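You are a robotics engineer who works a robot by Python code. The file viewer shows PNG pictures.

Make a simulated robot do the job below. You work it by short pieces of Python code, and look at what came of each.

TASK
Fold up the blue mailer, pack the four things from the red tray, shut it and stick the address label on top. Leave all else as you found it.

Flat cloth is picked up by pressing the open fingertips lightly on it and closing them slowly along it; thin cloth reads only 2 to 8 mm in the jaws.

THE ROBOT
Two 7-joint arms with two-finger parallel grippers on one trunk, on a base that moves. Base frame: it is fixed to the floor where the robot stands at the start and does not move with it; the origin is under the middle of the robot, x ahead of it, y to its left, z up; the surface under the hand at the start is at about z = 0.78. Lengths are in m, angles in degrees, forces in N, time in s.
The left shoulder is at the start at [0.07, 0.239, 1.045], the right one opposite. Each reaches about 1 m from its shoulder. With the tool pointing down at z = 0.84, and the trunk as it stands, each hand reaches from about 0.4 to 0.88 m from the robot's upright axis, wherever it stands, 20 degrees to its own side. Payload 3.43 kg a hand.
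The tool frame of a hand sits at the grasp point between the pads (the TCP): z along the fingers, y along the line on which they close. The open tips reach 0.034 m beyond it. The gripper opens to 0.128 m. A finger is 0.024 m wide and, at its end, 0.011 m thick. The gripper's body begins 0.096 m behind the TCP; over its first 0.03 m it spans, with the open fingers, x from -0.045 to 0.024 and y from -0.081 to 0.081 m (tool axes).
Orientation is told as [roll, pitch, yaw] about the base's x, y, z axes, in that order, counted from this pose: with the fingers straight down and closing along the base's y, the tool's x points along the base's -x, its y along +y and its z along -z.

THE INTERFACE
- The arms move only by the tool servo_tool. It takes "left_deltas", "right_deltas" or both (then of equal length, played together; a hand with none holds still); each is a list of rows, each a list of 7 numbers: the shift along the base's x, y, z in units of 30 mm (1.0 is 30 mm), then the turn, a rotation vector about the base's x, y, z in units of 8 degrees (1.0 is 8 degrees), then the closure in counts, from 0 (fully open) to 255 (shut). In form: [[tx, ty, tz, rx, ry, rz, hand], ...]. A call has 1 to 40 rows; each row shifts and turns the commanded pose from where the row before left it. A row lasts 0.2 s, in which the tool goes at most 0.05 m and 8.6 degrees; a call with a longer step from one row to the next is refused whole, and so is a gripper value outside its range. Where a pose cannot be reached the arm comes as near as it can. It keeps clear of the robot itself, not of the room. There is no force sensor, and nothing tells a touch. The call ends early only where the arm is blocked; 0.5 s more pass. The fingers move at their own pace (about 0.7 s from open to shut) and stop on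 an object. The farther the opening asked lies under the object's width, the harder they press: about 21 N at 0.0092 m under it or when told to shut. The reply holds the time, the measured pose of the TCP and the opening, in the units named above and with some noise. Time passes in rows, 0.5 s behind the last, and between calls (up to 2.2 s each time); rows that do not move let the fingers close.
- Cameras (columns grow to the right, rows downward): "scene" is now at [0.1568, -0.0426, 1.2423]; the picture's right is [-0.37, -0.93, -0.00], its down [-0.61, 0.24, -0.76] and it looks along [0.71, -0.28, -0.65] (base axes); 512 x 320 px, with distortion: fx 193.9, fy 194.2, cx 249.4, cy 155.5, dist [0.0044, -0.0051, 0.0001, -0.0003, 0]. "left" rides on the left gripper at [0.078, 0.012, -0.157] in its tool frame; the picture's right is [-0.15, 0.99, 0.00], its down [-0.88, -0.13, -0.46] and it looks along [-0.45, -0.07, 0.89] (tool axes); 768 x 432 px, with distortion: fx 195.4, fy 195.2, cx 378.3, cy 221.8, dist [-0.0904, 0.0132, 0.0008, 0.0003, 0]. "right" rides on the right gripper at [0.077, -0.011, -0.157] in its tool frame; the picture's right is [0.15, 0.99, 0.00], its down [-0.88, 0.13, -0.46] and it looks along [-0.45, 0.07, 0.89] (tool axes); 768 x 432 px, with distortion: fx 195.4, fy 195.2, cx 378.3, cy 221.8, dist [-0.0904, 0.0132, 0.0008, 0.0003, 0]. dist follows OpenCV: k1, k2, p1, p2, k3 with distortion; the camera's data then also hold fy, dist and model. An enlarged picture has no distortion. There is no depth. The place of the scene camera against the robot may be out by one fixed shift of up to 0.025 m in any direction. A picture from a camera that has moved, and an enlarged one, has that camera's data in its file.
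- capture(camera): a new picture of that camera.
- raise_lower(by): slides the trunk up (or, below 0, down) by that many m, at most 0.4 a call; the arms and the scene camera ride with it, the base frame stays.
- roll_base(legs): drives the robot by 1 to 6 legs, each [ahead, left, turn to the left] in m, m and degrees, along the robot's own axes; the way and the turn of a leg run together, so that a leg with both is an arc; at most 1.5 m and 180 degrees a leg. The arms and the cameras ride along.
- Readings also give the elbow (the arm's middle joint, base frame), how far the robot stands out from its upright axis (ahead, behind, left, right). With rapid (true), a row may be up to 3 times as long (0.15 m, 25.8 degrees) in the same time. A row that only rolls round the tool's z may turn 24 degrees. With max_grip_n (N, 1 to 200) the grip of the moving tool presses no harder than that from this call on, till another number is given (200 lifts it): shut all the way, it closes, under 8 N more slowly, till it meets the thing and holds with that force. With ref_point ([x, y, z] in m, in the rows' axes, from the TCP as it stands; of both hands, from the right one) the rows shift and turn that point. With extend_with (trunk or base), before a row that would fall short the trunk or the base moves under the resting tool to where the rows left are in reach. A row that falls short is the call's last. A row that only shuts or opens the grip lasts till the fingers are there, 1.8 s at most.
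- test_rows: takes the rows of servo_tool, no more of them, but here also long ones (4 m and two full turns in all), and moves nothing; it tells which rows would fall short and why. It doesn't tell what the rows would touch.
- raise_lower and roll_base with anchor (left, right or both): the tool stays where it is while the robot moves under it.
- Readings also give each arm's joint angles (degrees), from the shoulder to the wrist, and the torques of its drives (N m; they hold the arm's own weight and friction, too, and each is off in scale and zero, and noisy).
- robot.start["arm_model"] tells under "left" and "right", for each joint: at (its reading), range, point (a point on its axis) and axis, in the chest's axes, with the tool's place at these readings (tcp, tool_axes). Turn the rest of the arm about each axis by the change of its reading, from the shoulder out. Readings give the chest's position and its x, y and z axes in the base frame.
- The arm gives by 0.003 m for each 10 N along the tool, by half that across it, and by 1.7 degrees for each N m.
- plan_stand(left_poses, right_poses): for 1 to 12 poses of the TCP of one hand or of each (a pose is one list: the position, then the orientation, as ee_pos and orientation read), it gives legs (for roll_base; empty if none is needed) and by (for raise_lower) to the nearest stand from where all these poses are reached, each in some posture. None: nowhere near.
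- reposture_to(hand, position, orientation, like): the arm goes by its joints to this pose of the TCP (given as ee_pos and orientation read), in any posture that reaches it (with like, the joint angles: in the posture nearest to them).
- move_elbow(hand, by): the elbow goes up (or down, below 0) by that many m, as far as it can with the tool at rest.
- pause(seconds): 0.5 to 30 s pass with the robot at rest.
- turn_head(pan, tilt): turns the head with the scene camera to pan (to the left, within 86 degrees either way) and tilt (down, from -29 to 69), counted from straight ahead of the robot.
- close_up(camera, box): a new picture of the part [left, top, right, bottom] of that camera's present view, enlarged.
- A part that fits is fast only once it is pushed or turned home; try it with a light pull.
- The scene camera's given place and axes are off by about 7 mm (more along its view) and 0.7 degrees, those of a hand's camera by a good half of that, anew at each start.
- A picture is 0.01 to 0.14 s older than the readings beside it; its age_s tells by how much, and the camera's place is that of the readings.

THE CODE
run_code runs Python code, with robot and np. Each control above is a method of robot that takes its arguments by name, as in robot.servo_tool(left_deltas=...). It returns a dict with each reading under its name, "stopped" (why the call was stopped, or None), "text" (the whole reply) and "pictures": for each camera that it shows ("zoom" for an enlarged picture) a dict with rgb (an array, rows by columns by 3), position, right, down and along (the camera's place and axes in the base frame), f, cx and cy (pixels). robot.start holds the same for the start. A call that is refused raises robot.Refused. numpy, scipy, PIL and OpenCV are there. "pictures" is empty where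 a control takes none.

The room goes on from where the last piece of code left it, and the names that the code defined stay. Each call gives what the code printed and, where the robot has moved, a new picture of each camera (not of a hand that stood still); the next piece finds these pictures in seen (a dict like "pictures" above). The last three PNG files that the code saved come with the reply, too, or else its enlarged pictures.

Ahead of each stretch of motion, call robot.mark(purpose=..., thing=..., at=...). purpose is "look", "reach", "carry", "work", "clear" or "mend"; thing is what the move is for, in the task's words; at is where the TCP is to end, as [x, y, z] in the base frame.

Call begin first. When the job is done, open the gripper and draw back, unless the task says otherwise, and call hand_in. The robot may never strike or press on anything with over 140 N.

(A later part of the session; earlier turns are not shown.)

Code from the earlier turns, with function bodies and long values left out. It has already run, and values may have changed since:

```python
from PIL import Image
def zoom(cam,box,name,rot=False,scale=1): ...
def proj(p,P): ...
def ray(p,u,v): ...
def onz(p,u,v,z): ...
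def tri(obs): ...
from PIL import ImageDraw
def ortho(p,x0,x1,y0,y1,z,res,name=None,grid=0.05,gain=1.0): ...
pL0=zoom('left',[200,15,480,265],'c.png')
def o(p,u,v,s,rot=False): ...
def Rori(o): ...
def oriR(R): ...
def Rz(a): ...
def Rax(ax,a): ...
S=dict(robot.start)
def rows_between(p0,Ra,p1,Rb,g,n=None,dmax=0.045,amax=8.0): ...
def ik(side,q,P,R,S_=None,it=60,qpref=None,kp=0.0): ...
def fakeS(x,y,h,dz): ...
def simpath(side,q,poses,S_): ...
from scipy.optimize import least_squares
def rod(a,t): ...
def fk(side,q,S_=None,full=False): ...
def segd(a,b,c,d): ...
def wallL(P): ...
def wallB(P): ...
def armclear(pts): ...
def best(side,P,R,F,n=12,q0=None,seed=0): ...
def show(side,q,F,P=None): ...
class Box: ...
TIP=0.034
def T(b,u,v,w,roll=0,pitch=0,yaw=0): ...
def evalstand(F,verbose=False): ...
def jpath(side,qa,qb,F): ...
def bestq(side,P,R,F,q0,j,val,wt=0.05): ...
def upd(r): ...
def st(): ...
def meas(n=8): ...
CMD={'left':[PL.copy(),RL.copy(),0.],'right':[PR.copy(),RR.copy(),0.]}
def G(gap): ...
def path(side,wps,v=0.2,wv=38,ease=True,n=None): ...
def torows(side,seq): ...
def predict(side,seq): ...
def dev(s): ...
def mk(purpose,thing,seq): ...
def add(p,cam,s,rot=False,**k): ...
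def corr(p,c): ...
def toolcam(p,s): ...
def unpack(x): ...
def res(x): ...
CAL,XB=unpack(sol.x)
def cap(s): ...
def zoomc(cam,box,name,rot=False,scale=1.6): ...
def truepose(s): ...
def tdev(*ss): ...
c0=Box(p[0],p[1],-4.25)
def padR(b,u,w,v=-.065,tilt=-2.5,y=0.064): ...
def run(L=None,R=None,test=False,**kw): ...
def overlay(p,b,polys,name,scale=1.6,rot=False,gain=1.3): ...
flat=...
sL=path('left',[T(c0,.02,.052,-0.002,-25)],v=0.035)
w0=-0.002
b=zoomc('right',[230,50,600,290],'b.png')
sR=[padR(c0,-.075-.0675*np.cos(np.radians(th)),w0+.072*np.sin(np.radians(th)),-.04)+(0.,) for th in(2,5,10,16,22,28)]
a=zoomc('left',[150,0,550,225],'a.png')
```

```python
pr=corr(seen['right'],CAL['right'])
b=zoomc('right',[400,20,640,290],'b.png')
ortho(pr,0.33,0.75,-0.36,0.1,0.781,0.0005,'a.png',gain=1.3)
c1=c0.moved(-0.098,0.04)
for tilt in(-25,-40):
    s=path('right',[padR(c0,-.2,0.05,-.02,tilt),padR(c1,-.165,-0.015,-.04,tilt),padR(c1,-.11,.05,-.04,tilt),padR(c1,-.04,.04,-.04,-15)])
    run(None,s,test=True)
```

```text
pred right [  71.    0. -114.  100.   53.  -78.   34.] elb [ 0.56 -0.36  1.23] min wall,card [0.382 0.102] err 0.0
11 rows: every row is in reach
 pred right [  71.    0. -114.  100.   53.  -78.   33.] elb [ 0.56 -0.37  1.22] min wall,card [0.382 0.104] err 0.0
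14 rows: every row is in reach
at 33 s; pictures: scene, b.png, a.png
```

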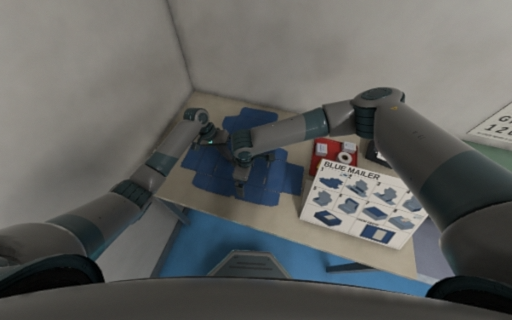

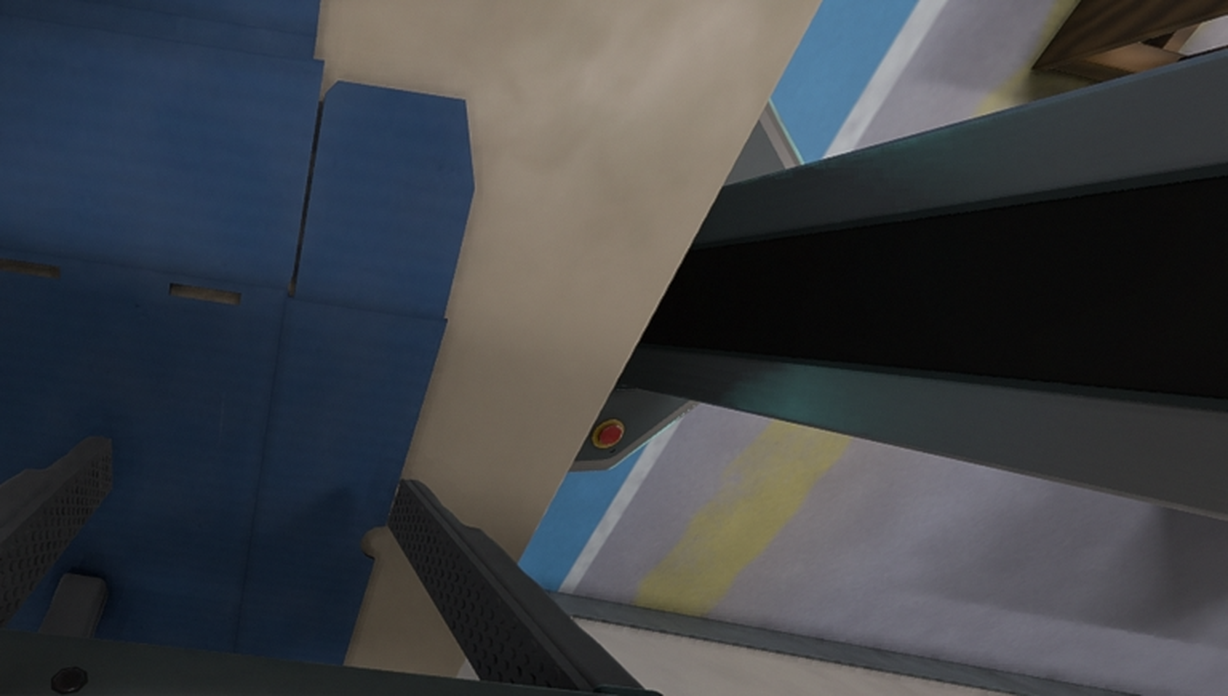

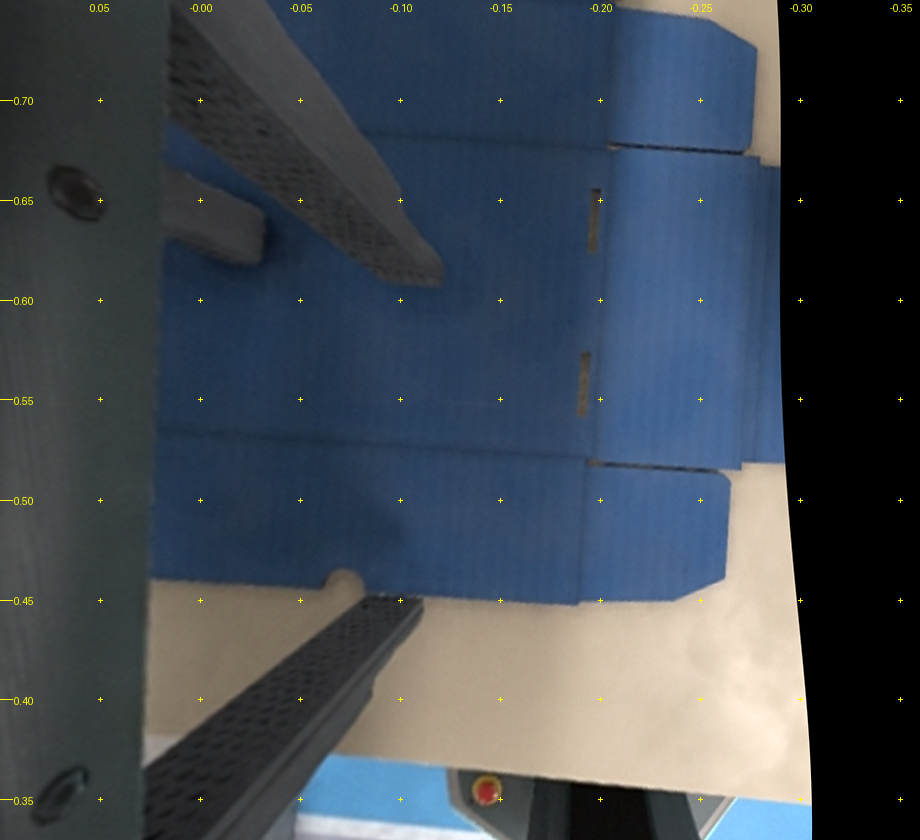

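```python
c1=c0.moved(-0.107,0.045)
sL=path('left',[T(c1,.02,.052,-0.002,-25)],v=0.07)
sR=path('right',[padR(c1,-.185,0.015,-.045,-35)],n=len(sL)-1)
mk('carry','blue mailer',sL)
if run(sL,sR,test=True): run(sL,sR)
```

```text
pred left [ 15.  28. -27.  97.  56. -91.  16.] elb [0.2  0.23 1.01] min wall,card [0.094 0.397] err 0.0
 pred right [  58.  -19. -128.  107.   37. -109.   62.] elb [ 0.47 -0.24  1.15] min wall,card [0.388 0.101] err 0.0
10 rows: every row is in reach
left at [0.5277, 0.0362, 0.817] dev mm [ 5.4 -0.   7.2] rot [-0.6 -0.8  0. ] gap 0.0001 q [16, 28, -26, 97, 56, -91, 16] elb [0.2  0.23 1.01]
right at [0.3432, -0.0614, 0.8591] dev mm [ 0.8  0.7 -1.5] rot [ 0.1 -0.1 -0.2] gap 0.1279 q [59, -19, -128, 107, 37, -108, 63] elb [ 0.47 -0.24  1.15]
at 36 s; pictures: scene, right, left
```

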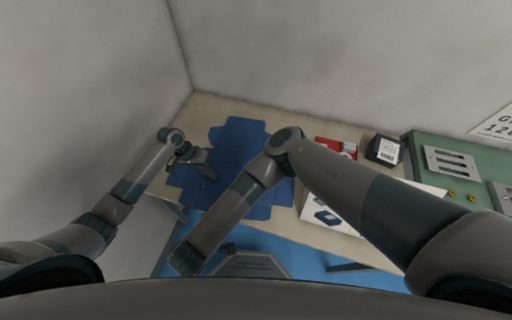

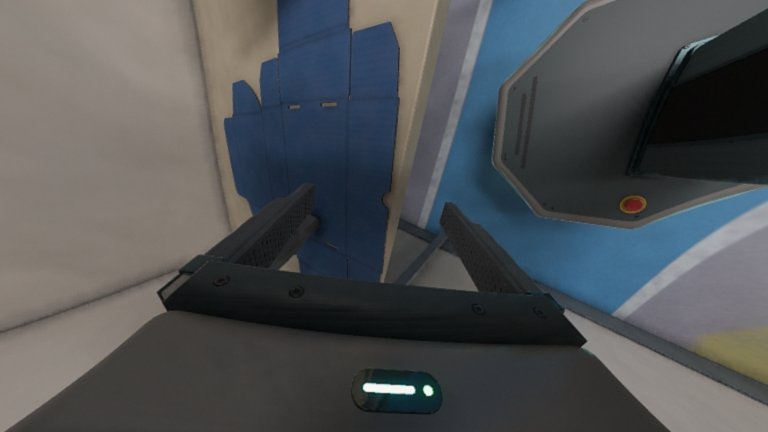

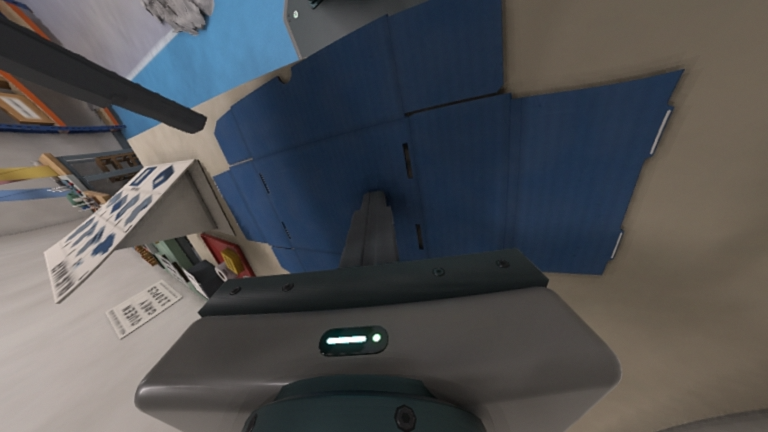

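```python
def orthob(p,b,u0,u1,v0,v1,w,res,name,gain=1.5,grid=0.02):
    q=dict(p);q['position']=b.loc(p['position'])
    for k in('right','down','along'): q[k]=p[k]@b.R
    return ortho(q,u0,u1,v0,v1,w,res,name,grid,gain)
orthob(corr(pL0,CAL['left']),c0,-0.16,0.38,-0.02,0.29,0.0026,0.0004,'a.png',gain=2)
orthob(corr(seen['left'],CAL['left']),c1,-0.2,0.2,-0.3,0.32,0.0026,0.0005,'b.png',gain=2,grid=0.05);
```

```text
at 36 s; pictures: a.png, b.png
```

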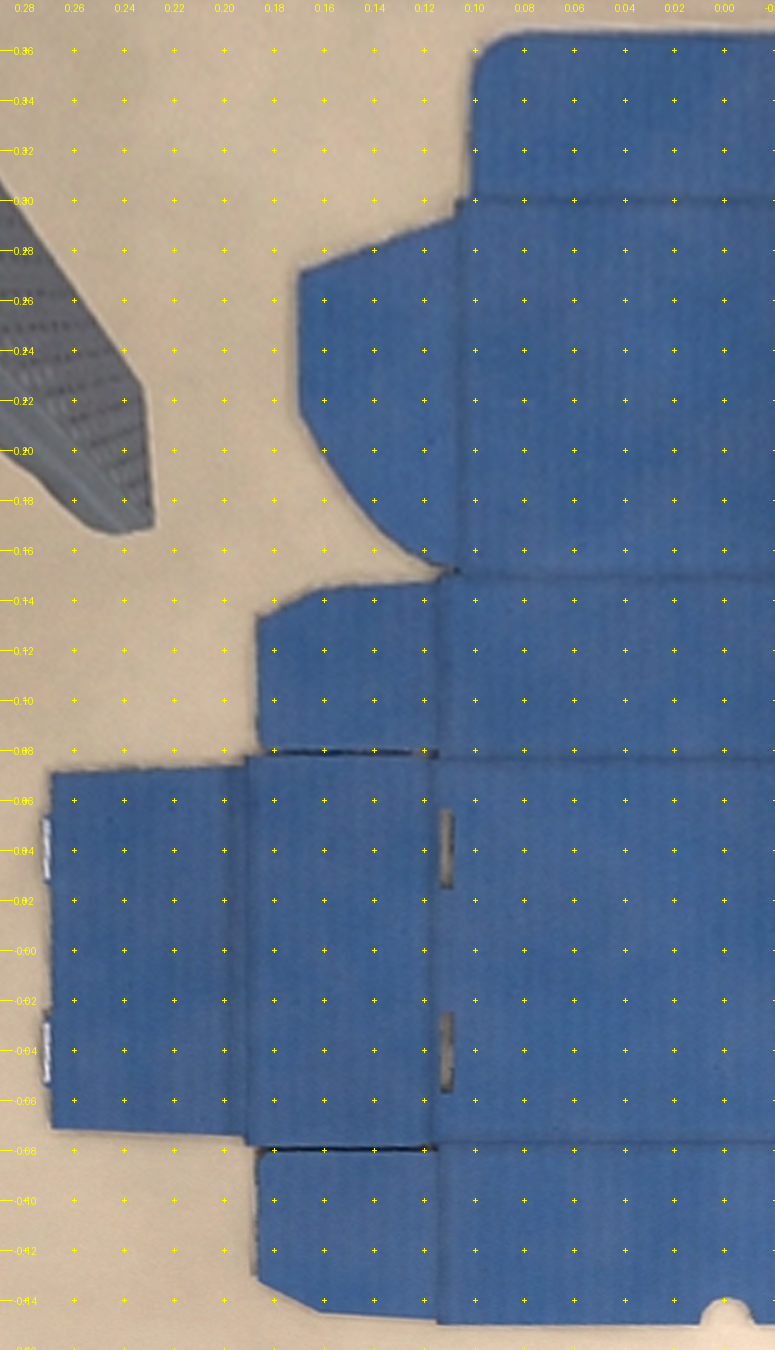

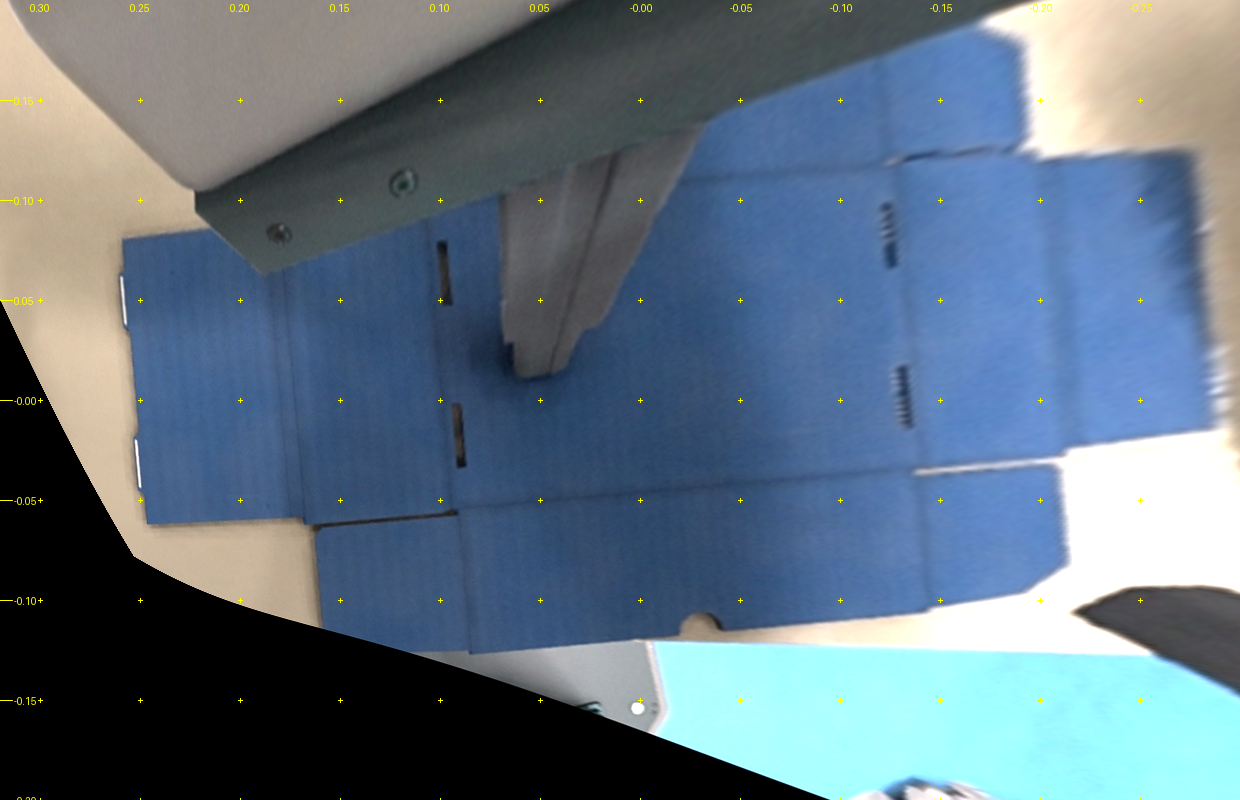

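```python
p=c1.P(0.033,-0.0163);cn=Box(p[0],p[1],c1.a+5.2)
p=c1.P(-0.006,-0.004);c2=Box(p[0],p[1],-5.3)
def ride(ba,bb,P,R): return bb.P(*ba.loc(P)),bb.R@ba.R.T@R
def lerpB(a,b,f): c=a.c*(1-f)+b.c*f;return Box(c[0],c[1],a.a*(1-f)+b.a*f)
far=padR(cn,-.05,-0.0025,-.055,-15,-0.064)
sR=path('right',[padR(cn,-.05,0.025,-.055,-15,-0.064),far],v=0.1)
print(cn.loc(far[0]+far[1]@np.array([0,.064,TIP])))
sL=[tuple(CMD['left'])]*(len(sR)+1);sR=sR+[sR[-1]]
PLc,RLc,_=CMD['left']
for f in(0.1,0.3,0.5,0.7,0.9,1):
    b=lerpB(cn,c2,f);sR.append(ride(cn,b,*far)+(0.,));sL.append(ride(cn,b,PLc,RLc)+(255.,))
mk('carry','blue mailer',sR)
if run(sL,sR,test=True): run(sL,sR)
orthob(cap('left'),c2,-0.2,0.2,-0.3,0.32,0.0026,0.0005,'b.png',gain=2,grid=0.05);
```

```text
[-0.17363851 -0.055      -0.03562884]
 pred left [ 14.  31. -27.  99.  58. -92.  11.] elb [0.18 0.25 1.02] min wall,card [0.076 0.441] err 0.0
 pred right [  59.   -8. -123.  103.   42.  -85.   51.] elb [ 0.5  -0.32  1.14] min wall,card [0.393 0.079] err 0.0
14 rows: every row is in reach
left at [0.4959, 0.0509, 0.8165] dev mm [ 2.5 -0.7  6.7] rot [-0.4 -0.4 -0. ] gap 0.0001 q [14, 31, -27, 99, 59, -92, 11] elb [0.19 0.25 1.02]
right at [0.3698, -0.0748, 0.7972] dev mm [3.9 0.8 2.4] rot [ 0.1 -1.3 -0.4] gap 0.1279 q [59, -8, -124, 103, 41, -86, 52] elb [ 0.5  -0.31  1.14]
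at 39 s; pictures: scene, right, left, b.png
```

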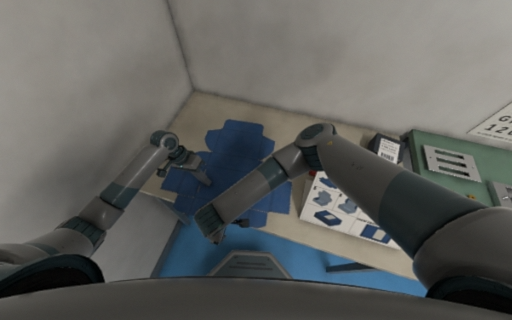

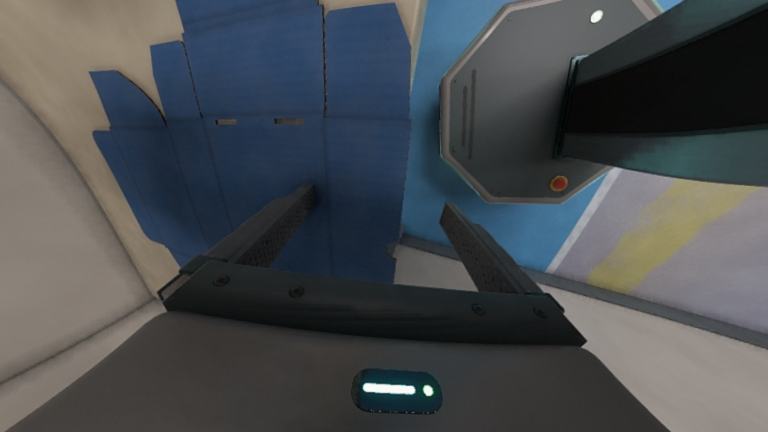

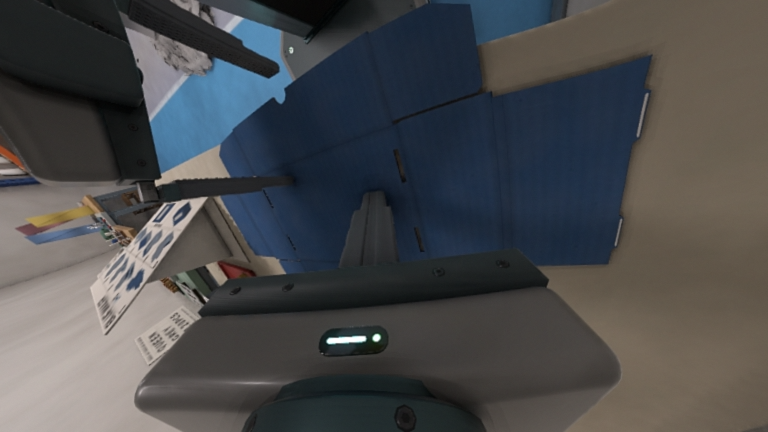

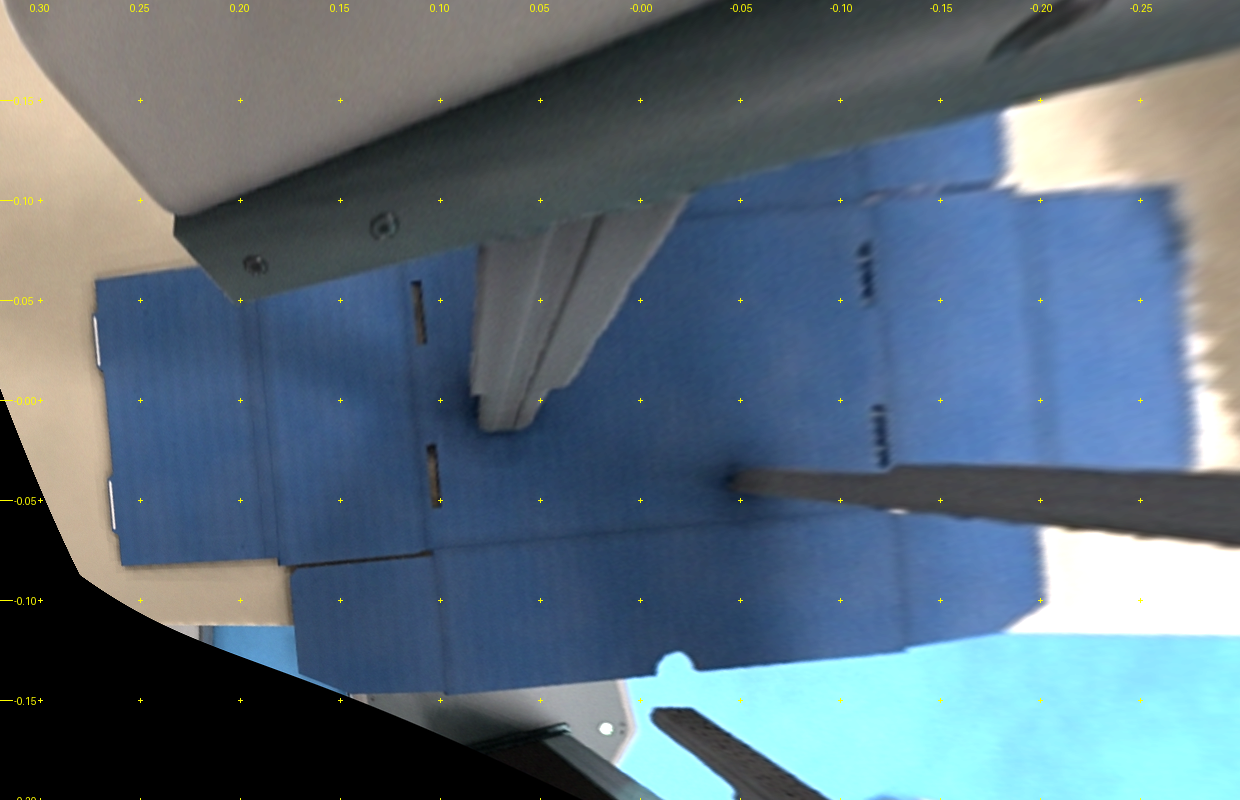

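```python
p=c2.P(0.0121,-0.0039);B=Box(p[0],p[1],c2.a+5.35);print(B.c,B.a)
def fwtip(th,t,s=0.022,intf=0.002):
    a=np.radians(th);tt=np.radians(t)
    if th<90-t:
        return (-.0765-.073*np.cos(a)+s*np.sin(tt)+intf*np.cos(tt), .073*np.sin(a)-s*np.cos(tt)+intf*np.sin(tt))
    r=0.073-s+0.002
    return (-.0765-r*np.cos(a)-0.001*np.sin(a), 0.002+r*np.sin(a)-0.001*np.cos(a))
w=[padR(B,-.165,-.022,-.05,-24),padR(B,*fwtip(0,30,intf=-0.004),-.05,-30)]
sR=path('right',w,v=0.08)
for th,t in[(0,30),(6,30),(15,30),(26,30),(38,29),(50,27),(62,25),(75,22),(88,19),(100,17),(110,15)]:
    sR.append(padR(B,*fwtip(th,t),-.05,-t)+(0.,))
mk('work','front wall of the blue mailer',sR)
if run(None,sR,test=True): run(None,sR)
print(S['right_joint torques'])
a=zoomc('left',[150,0,550,225],'a.png');
```

```text
[ 0.5027954  -0.03701833  0.781     ] 0.04999999999999982
 pred right [  74.    1. -116.  105.   53.  -78.   34.] elb [ 0.57 -0.37  1.24] min wall,card [0.401 0.083] err 0.0
15 rows: every row is in reach
right at [0.4955, -0.0879, 0.8818] dev mm [-1.  -0.9 -0.8] rot [-0.1  0.4  0.3] gap 0.1279 q [70, 2, -113, 106, 51, -81, 31] elb [ 0.56 -0.38  1.22]
[16.69, -0.43, 8.77, 1.59, -1.19, -0.78, 0.17]
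at 43 s; pictures: scene, right, a.png
```

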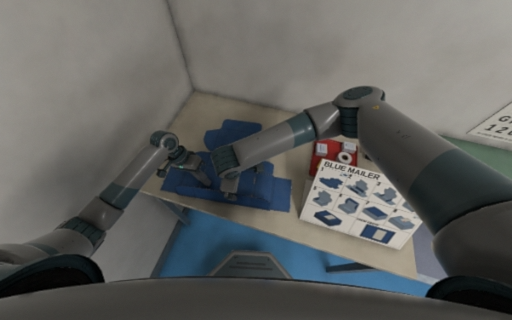

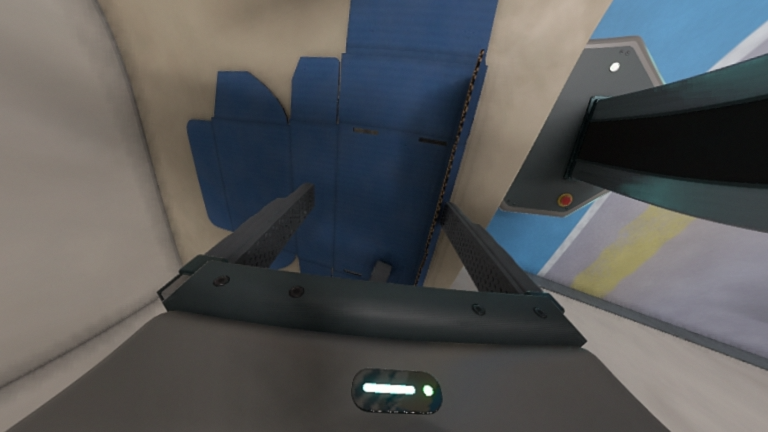

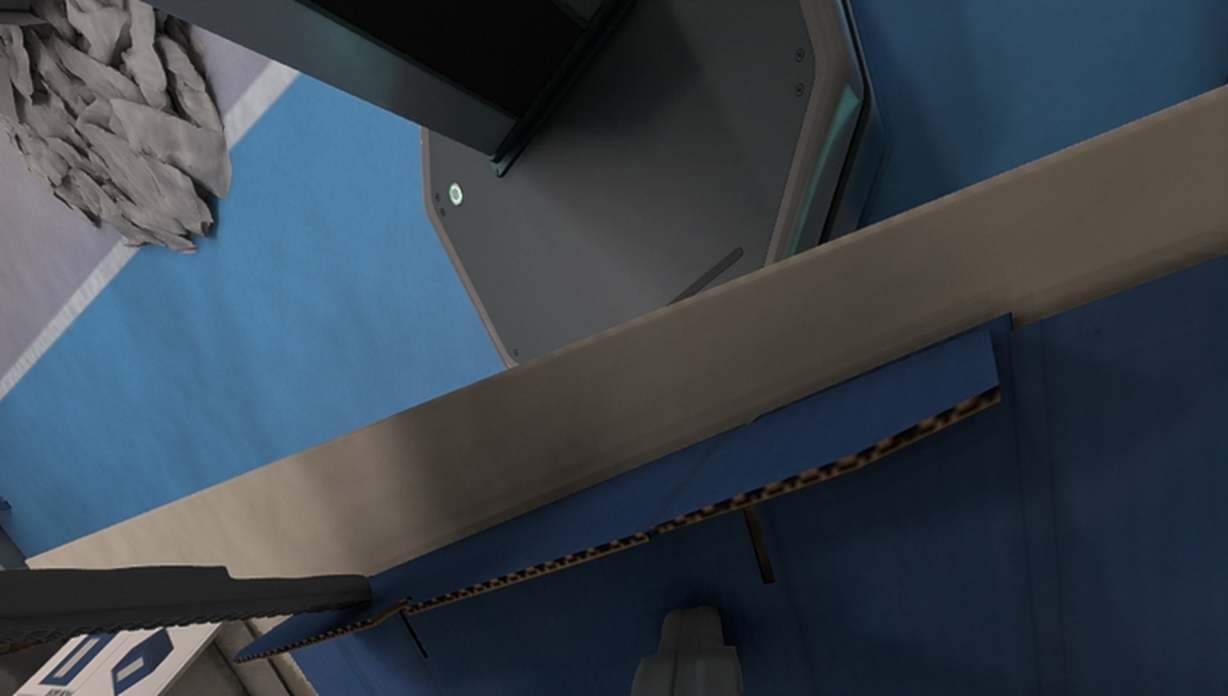

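```python
TH=0.0026;HW=0.0013
def mir(poly,su=1,sv=1): return [(u*su,v*sv) for u,v in poly]
ear=[(0.080,0.1155),(0.080,0.184),(0.084,0.1875),(0.132,0.1875),(0.1445,0.1625),(0.1475,0.1155)]
PAN={'base':(None,None,None,[(-.0765,-.1175),(-.0765,.1175),(.0765,.1175),(.0765,-.1175)]),
'F':('base',(-.0765,0),(0,1,0),[(-.0765,-.1155),(-.0765,.1155),(-.1495,.1155),(-.1495,-.1155)]),
'K':('base',(.0765,0),(0,-1,0),[(.0765,-.1155),(.0765,.1155),(.1495,.1155),(.1495,-.1155)]),
'lid':('K',(.1495,0),(0,-1,0),[(.1495,-.106),(.1495,.106),(.300,.106),(.300,-.106)]),
'tuck':('lid',(.300,0),(0,-1,0),[(.3,-.1015),(.3,.1015),(.352,.1005),(.3625,.094),(.3665,.083),(.3665,-.083),(.3625,-.094),(.352,-.1005)])}
for n,sv in(('L',1),('R',-1)):
    PAN['eF'+n]=('F',(0,.1155*sv),(sv,0,0),mir(ear,-1,sv))
    PAN['eK'+n]=('K',(0,.1155*sv),(sv,0,0),mir(ear,1,sv))
    PAN['o'+n]=('base',(0,.1175*sv),(sv,0,0),mir([(-.078,.1175),(.078,.1175),(.078,.1925),(-.078,.1925)],1,sv))
    PAN['s'+n]=('o'+n,(0,.1925*sv),(sv,0,0),mir([(-.074,.1925),(.074,.1925),(.074,.199),(-.074,.199)],1,sv))
    PAN['i'+n]=('s'+n,(0,.199*sv),(sv,0,0),mir([(-.074,.199),(.074,.199),(.071,.2705),(.054,.2705),(.052,.2735),(.029,.2735),(.027,.2705),(-.027,.2705),(-.029,.2735),(-.052,.2735),(-.054,.2705),(-.071,.2705)],1,sv))
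    PAN['d'+n]=('lid',(0,.106*sv),(sv,0,0),mir([(.152,.106),(.156,.121),(.166,.136),(.19,.156),(.215,.171),(.271,.171),(.293,.106)],1,sv))
ANG={k:0. for k in PAN}
def tf(n,A):
    par,h,ax,_=PAN[n]
    if par is None: return np.eye(3),np.zeros(3)
    Rp,tp=tf(par,A);R=rod(np.array(ax,float),np.radians(A[n]));h=np.array([h[0],h[1],HW])
    return Rp@R,Rp@(h-R@h)+tp
def pp(n,u,v,w=HW,A=None):
    R,t=tf(n,A or ANG);return R@np.array([u,v,w])+t
def polys(A=None,only=None):
    out=[]
    for n,(_,_,_,po) in PAN.items():
        if only and n not in only: continue
        out.append([tuple(pp(n,u,v,HW,A)) for u,v in po+po[:1]])
    for su in(1,-1):
        for sv in(1,-1): out.append([(su*a,sv*b,TH) for a,b in[(.025,.1085),(.057,.1085),(.057,.1135),(.025,.1135),(.025,.1085)]])
    return out
def fit(obs,freeA,freeB=True,pri=0.02):
    """obs: ((p,u,v),panel,(fu,fv[,w]))"""
    global B
    def mkx(x):
        b=Box(B.c[0]+x[0]*.001,B.c[1]+x[1]*.001,B.a+x[2]) if freeB else B
        A=dict(ANG);A.update({k:ANG[k]+x[3+i] for i,k in enumerate(freeA)});return b,A
    def rs(x):
        b,A=mkx(x);r=[]
        for (p,u,v),n,q in obs:
            X=b.P(*pp(n,q[0],q[1],q[2] if len(q)>2 else HW,A));r+=list(np.cross(X-p['position'],ray(p,u,v))*1000)
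        return np.r_[r,pri*x]
    s=least_squares(rs,np.zeros(3+len(freeA)),loss='soft_l1',f_scale=2);b,A=mkx(s.x);B=b;ANG.update(A)
    print('B',B.c[:2].round(4),round(B.a,2),{k:round(ANG[k],1) for k in freeA},'res mm',np.linalg.norm(rs(s.x)[:3*len(obs)].reshape(-1,3),axis=1).round(1))
def look(cam,box,name,scale=1.5,rot=False,only=None,gain=1.3):
    p=corr(robot.close_up(camera=cam,box=box)['pictures']['zoom'],CAL[cam]);overlay(p,B,polys(only=only),name,scale,rot,gain);return p
ANG['F']=110
a=look('right',[250,20,620,290],'a.png')
sR=path('right',[padR(B,-.085,.056,-.055,-12),padR(B,-.112,.056,-.06,-8)],v=0.08)
mk('clear','front wall of the blue mailer',sR)
run(None,sR)
b=look('right',[250,20,620,290],'b.png');print(S['right_joint torques'])
```

```text
right at [0.4511, -0.0965, 0.8795] dev mm [ 1.6  0.6 -0.1] rot [0.2 0.  0. ] gap 0.1279 q [69, 4, -112, 109, 55, -81, 33] elb [ 0.56 -0.39  1.21]
[14.26, -1.35, 8.84, 4.16, -0.13, -0.07, 0.04]
at 44 s; pictures: scene, right, a.png, b.png
```

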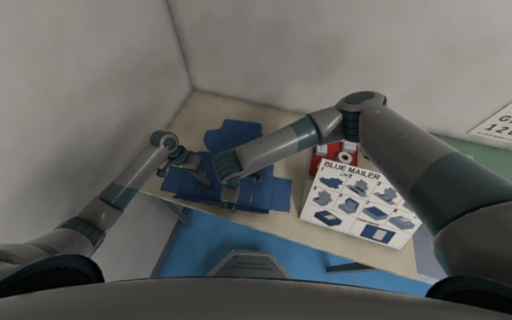

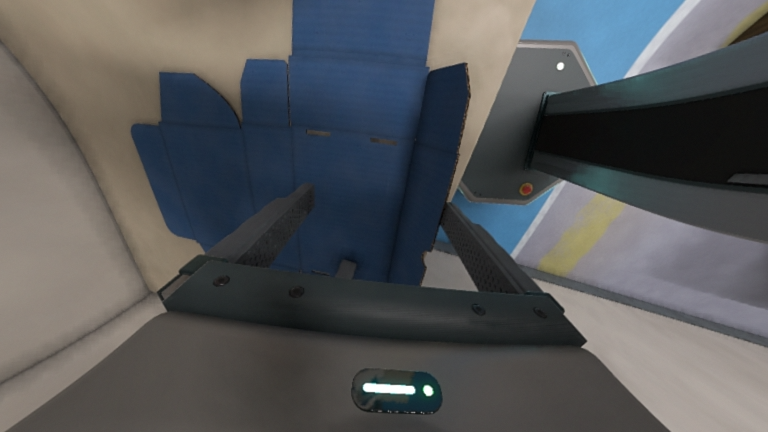

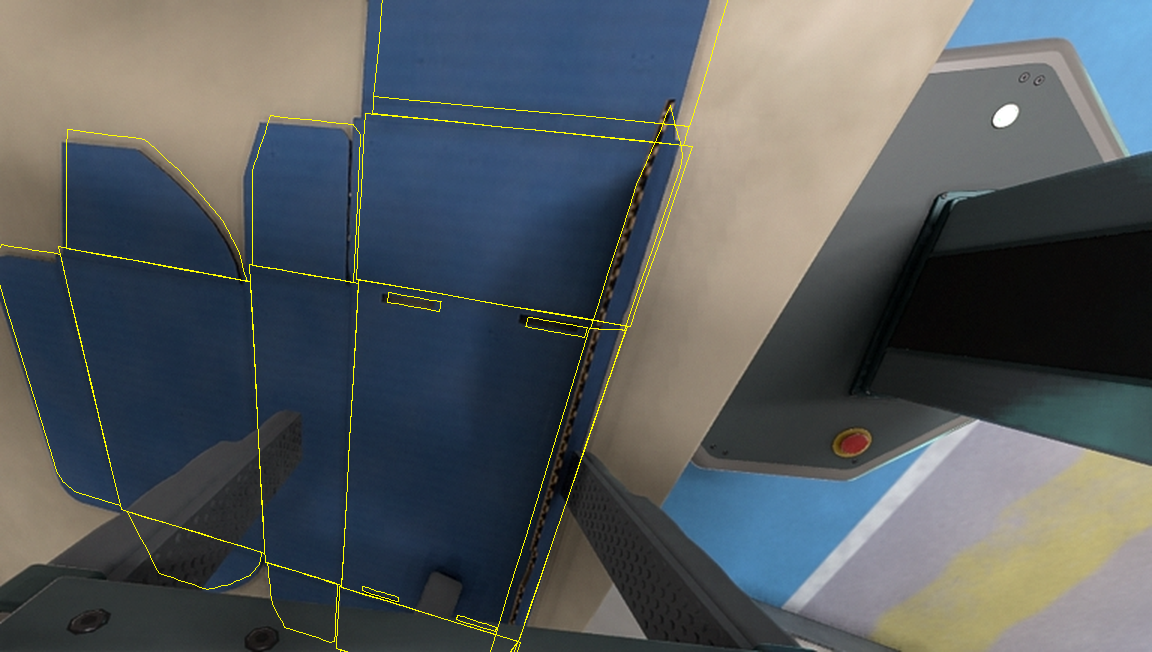

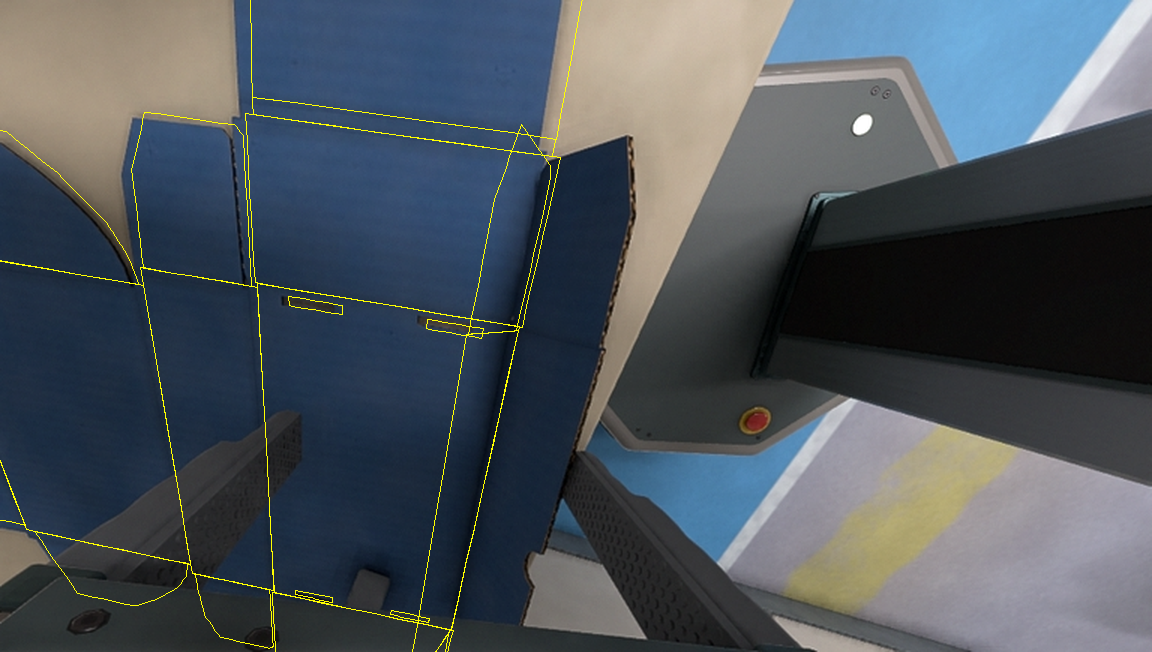

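```python
com=lambda p,l:[(o(p,u,v,1.5),n,q) for (u,v),n,q in l]
fit(com(a,[((62,142),'dR',(.271,-.171)),((141,149),'dR',(.215,-.171)),((259,123),'eKR',(.132,-.1875)),((354,118),'oR',(.078,-.1925)),((670,101),'eFR',(-.132,-.1875)),((594,333),'F',(-.1495,-.1155)),((519,319),'base',(-.025,-.111))]),['F'])
fit(com(b,[((133,118),'eKR',(.132,-.1875)),((233,117),'oR',(.078,-.1925)),((628,137),'eFR',(-.132,-.1875)),((602,350),'F',(-.1495,-.1155)),((418,319),'base',(-.025,-.111)),((543,552),'F',(-.1495,-.011))]),['F'])
print('edge',pp('F',-.1495,-.06),'pad',B.loc(CMD['right'][0]+CMD['right'][1]@np.array([0,.064,TIP])))
look('left',[200,60,400,172],'a.png');zoomc('right',[385,175,513,247],'c.png');
```

```text
B [ 0.5053 -0.0362] 1.15 {'F': np.float64(104.4)} res mm [7.1 8.  5.7 6.4 0.9 3.  4.8]
B [ 0.5057 -0.0373] 1.44 {'F': np.float64(59.4)} res mm [ 1.3  2.  19.4 21.9  0.8 34.8]
edge [-0.11364419 -0.06        0.06414353] pad [-0.11628627 -0.0569109   0.056     ]
at 44 s; pictures: a.png, c.png
```

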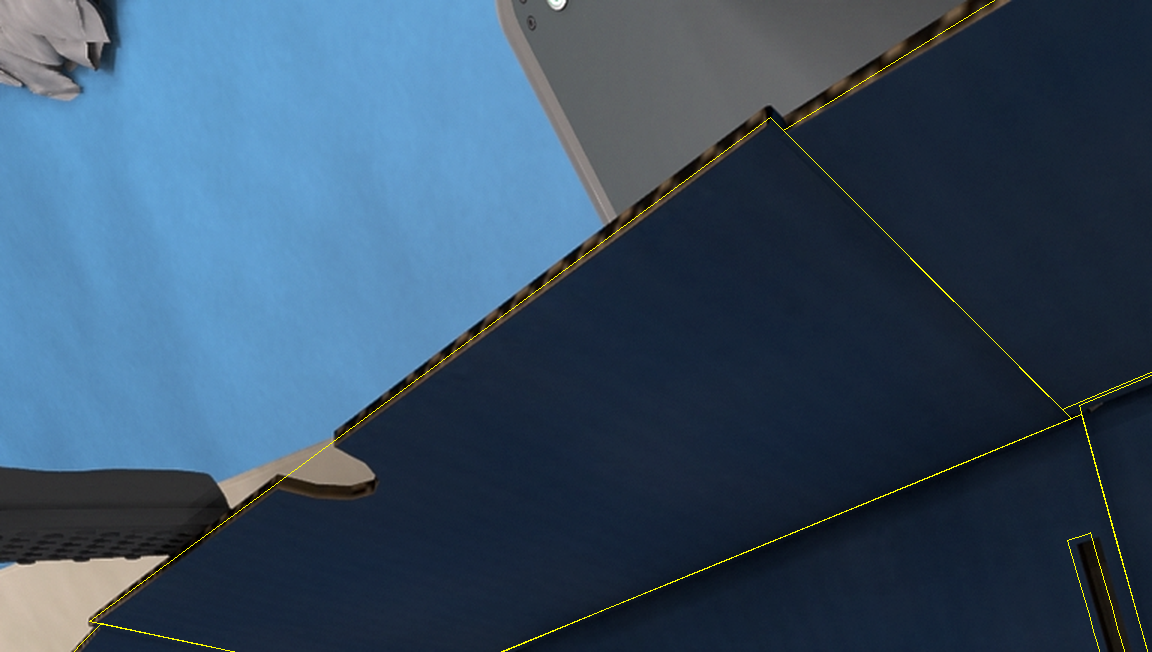

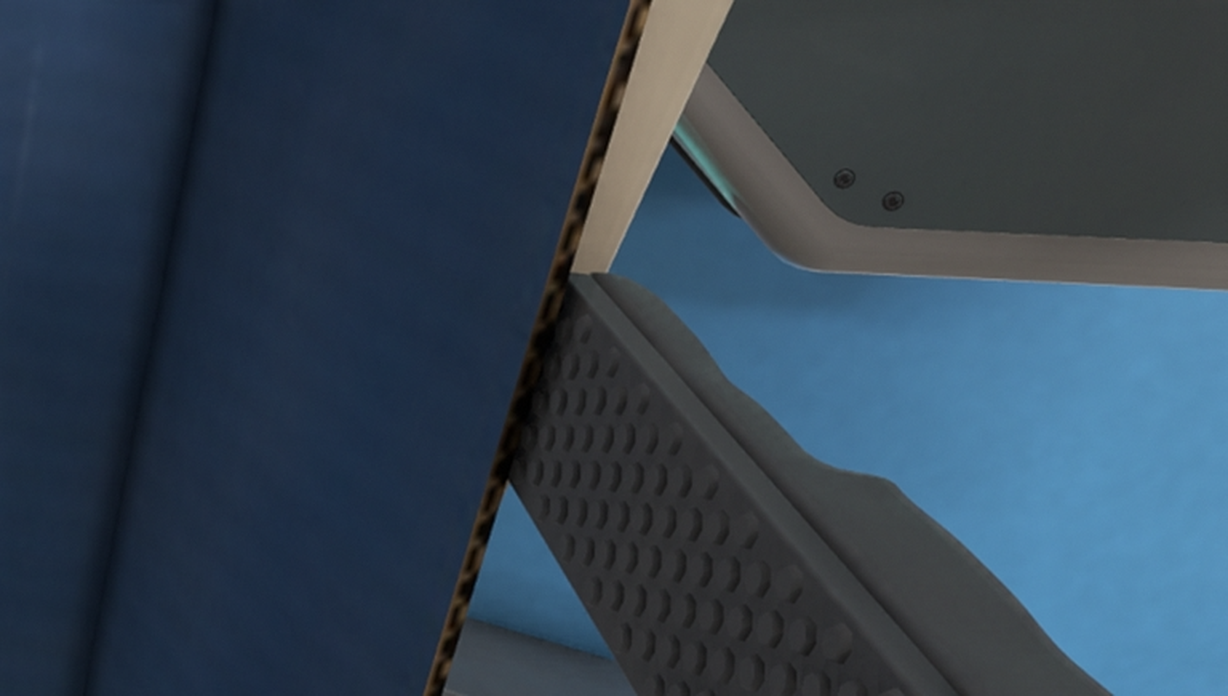

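```python
def fit(obs,freeA,freeB=True,pri=0.02):
    global B
    def mkx(x):
        b=Box(B.c[0]+x[0]*.001,B.c[1]+x[1]*.001,B.a+x[2]) if freeB else B
        A=dict(ANG);A.update({k:ANG[k]+x[3+i] for i,k in enumerate(freeA)});return b,A
    def rs(x):
        b,A=mkx(x);r=[]
        for (p,u,v),n,q in obs:
            X=b.P(*pp(n,q[0],q[1],q[2] if len(q)>2 else HW,A));r+=list(np.cross(X-p['position'],ray(p,u,v))*1000)
        return np.r_[r,pri*x]
    s=least_squares(rs,np.zeros(3+len(freeA)),loss='soft_l1',f_scale=2);e=np.linalg.norm(rs(s.x)[:3*len(obs)].reshape(-1,3),axis=1).round(1)
    b,A=mkx(s.x);B=b;ANG.update(A)
    print('B',B.c[:2].round(4),round(B.a,2),{k:round(float(ANG[k]),1) for k in freeA},'res mm',e)
def tiploc(s): P,R,_=CMD[s];return B.loc(P+R[:,2]*TIP).round(4)
print(tiploc('left'))
t0=tiploc('left')
sL=path('left',[T(B,t0[0]+.004,t0[1],0.014,-25),T(B,.035,.05,0.014,-25),T(B,.04,.048,-0.002,-25)],v=0.07)
sR=path('right',[padR(B,-.131,.046,-.055,-12)],v=0.04)
mk('reach','base panel of the blue mailer',sL)
run(sL,sR)
b=look('right',[250,20,620,290],'b.png');print(S['right_joint torques'])
```

```text
[-0.013   0.0752 -0.002 ]
left at [0.542, 0.0284, 0.8167] dev mm [-2.1  2.3  6.9] rot [-0.1  0.4 -0.4] gap 0.0001 q [17, 26, -26, 95, 54, -90, 21] elb [0.22 0.22 1.  ]
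right at [0.4316, -0.0942, 0.8735] dev mm [-0.  -0.  -0.1] rot [-0.2  0.1 -0.1] gap 0.1279 q [68, 1, -114, 111, 50, -84, 37] elb [ 0.55 -0.37  1.2 ]
[13.76, -2.01, 8.03, 4.89, -0.23, -0.18, 0.05]
at 47 s; pictures: scene, right, left, b.png
```

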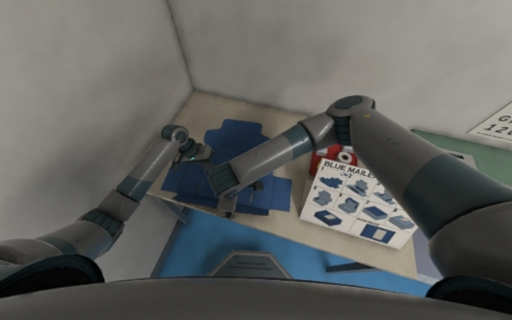

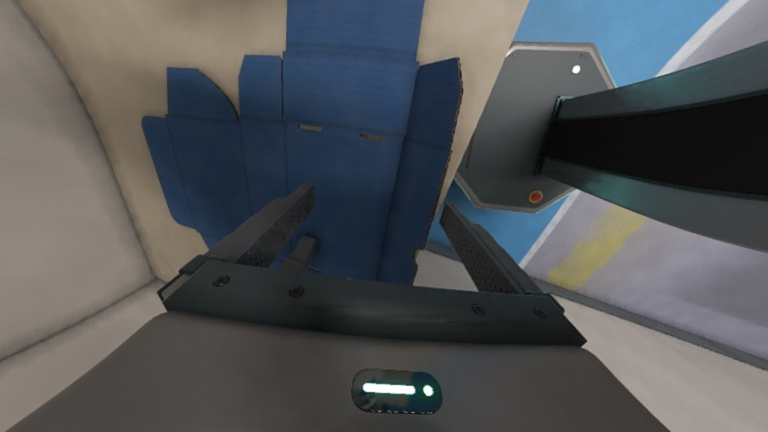

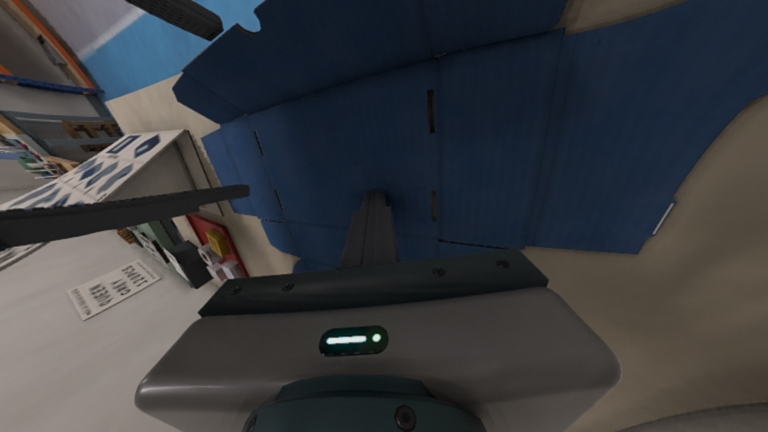

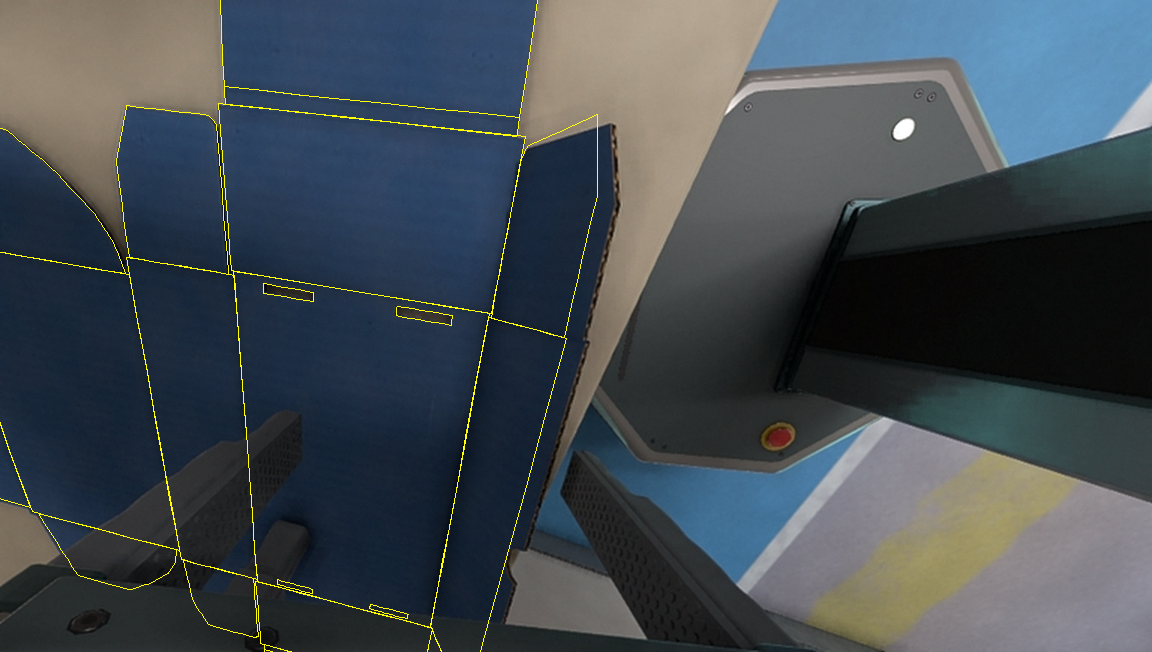

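```python
fit(com(b,[((127,106),'eKR',(.132,-.1875)),((218,104),'oR',(.078,-.1925)),((612,125),'eFR',(-.132,-.1875)),((586,342),'F',(-.1495,-.1155)),((396,311),'base',(-.025,-.111)),((525,549),'F',(-.1495,-.011))]),['F'])
sR=[padR(B,*fwtip(th,t),-.05,-t)+(0.,) for th,t in[(52,13),(66,14),(82,14),(98,14),(114,13),(128,12),(140,11),(148,10),(151,10)]]
mk('work','front wall of the blue mailer',sR)
if run(None,sR,test=True): run(None,sR)
print(S['right_joint torques']);ANG['F']=150
a=look('right',[250,20,620,290],'a.png')
sR=[padR(B,*fwtip(th,t),-.05,-t)+(0.,) for th,t in[(140,10),(122,10),(102,9),(85,8)]]+[padR(B,-.112,.056,-.06,-7)+(0.,)]
mk('clear','front wall of the blue mailer',sR)
run(None,sR);ANG['F']=90
b=look('right',[250,20,620,290],'b.png');print(S['right_joint torques'])
```

```text
B [ 0.5064 -0.0371] 1.35 {'F': 50.5} res mm [0.4 0.3 0.5 0.3 0.2 0.6]
 pred right [  70.    4. -112.   96.   56.  -73.   20.] elb [ 0.56 -0.39  1.22] min wall,card [0.396 0.109] err 0.0
9 rows: every row is in reach
right at [0.533, -0.0868, 0.8584] dev mm [-1.1 -0.4  4.2] rot [0.1 1.3 0.2] gap 0.1279 q [70, 4, -111, 96, 58, -73, 19] elb [ 0.57 -0.4   1.22]
[13.87, -0.08, 6.26, -1.21, -1.22, -0.08, 0.01]
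right at [0.4559, -0.1011, 0.8792] dev mm [ 0.6 -2.8  0.7] rot [0.2 0.1 0. ] gap 0.1279 q [69, 4, -112, 109, 56, -79, 30] elb [ 0.56 -0.4   1.21]
[14.57, -1.85, 8.74, 4.02, -0.02, -0.05, 0.04]
at 51 s; pictures: scene, right, a.png, b.png
```

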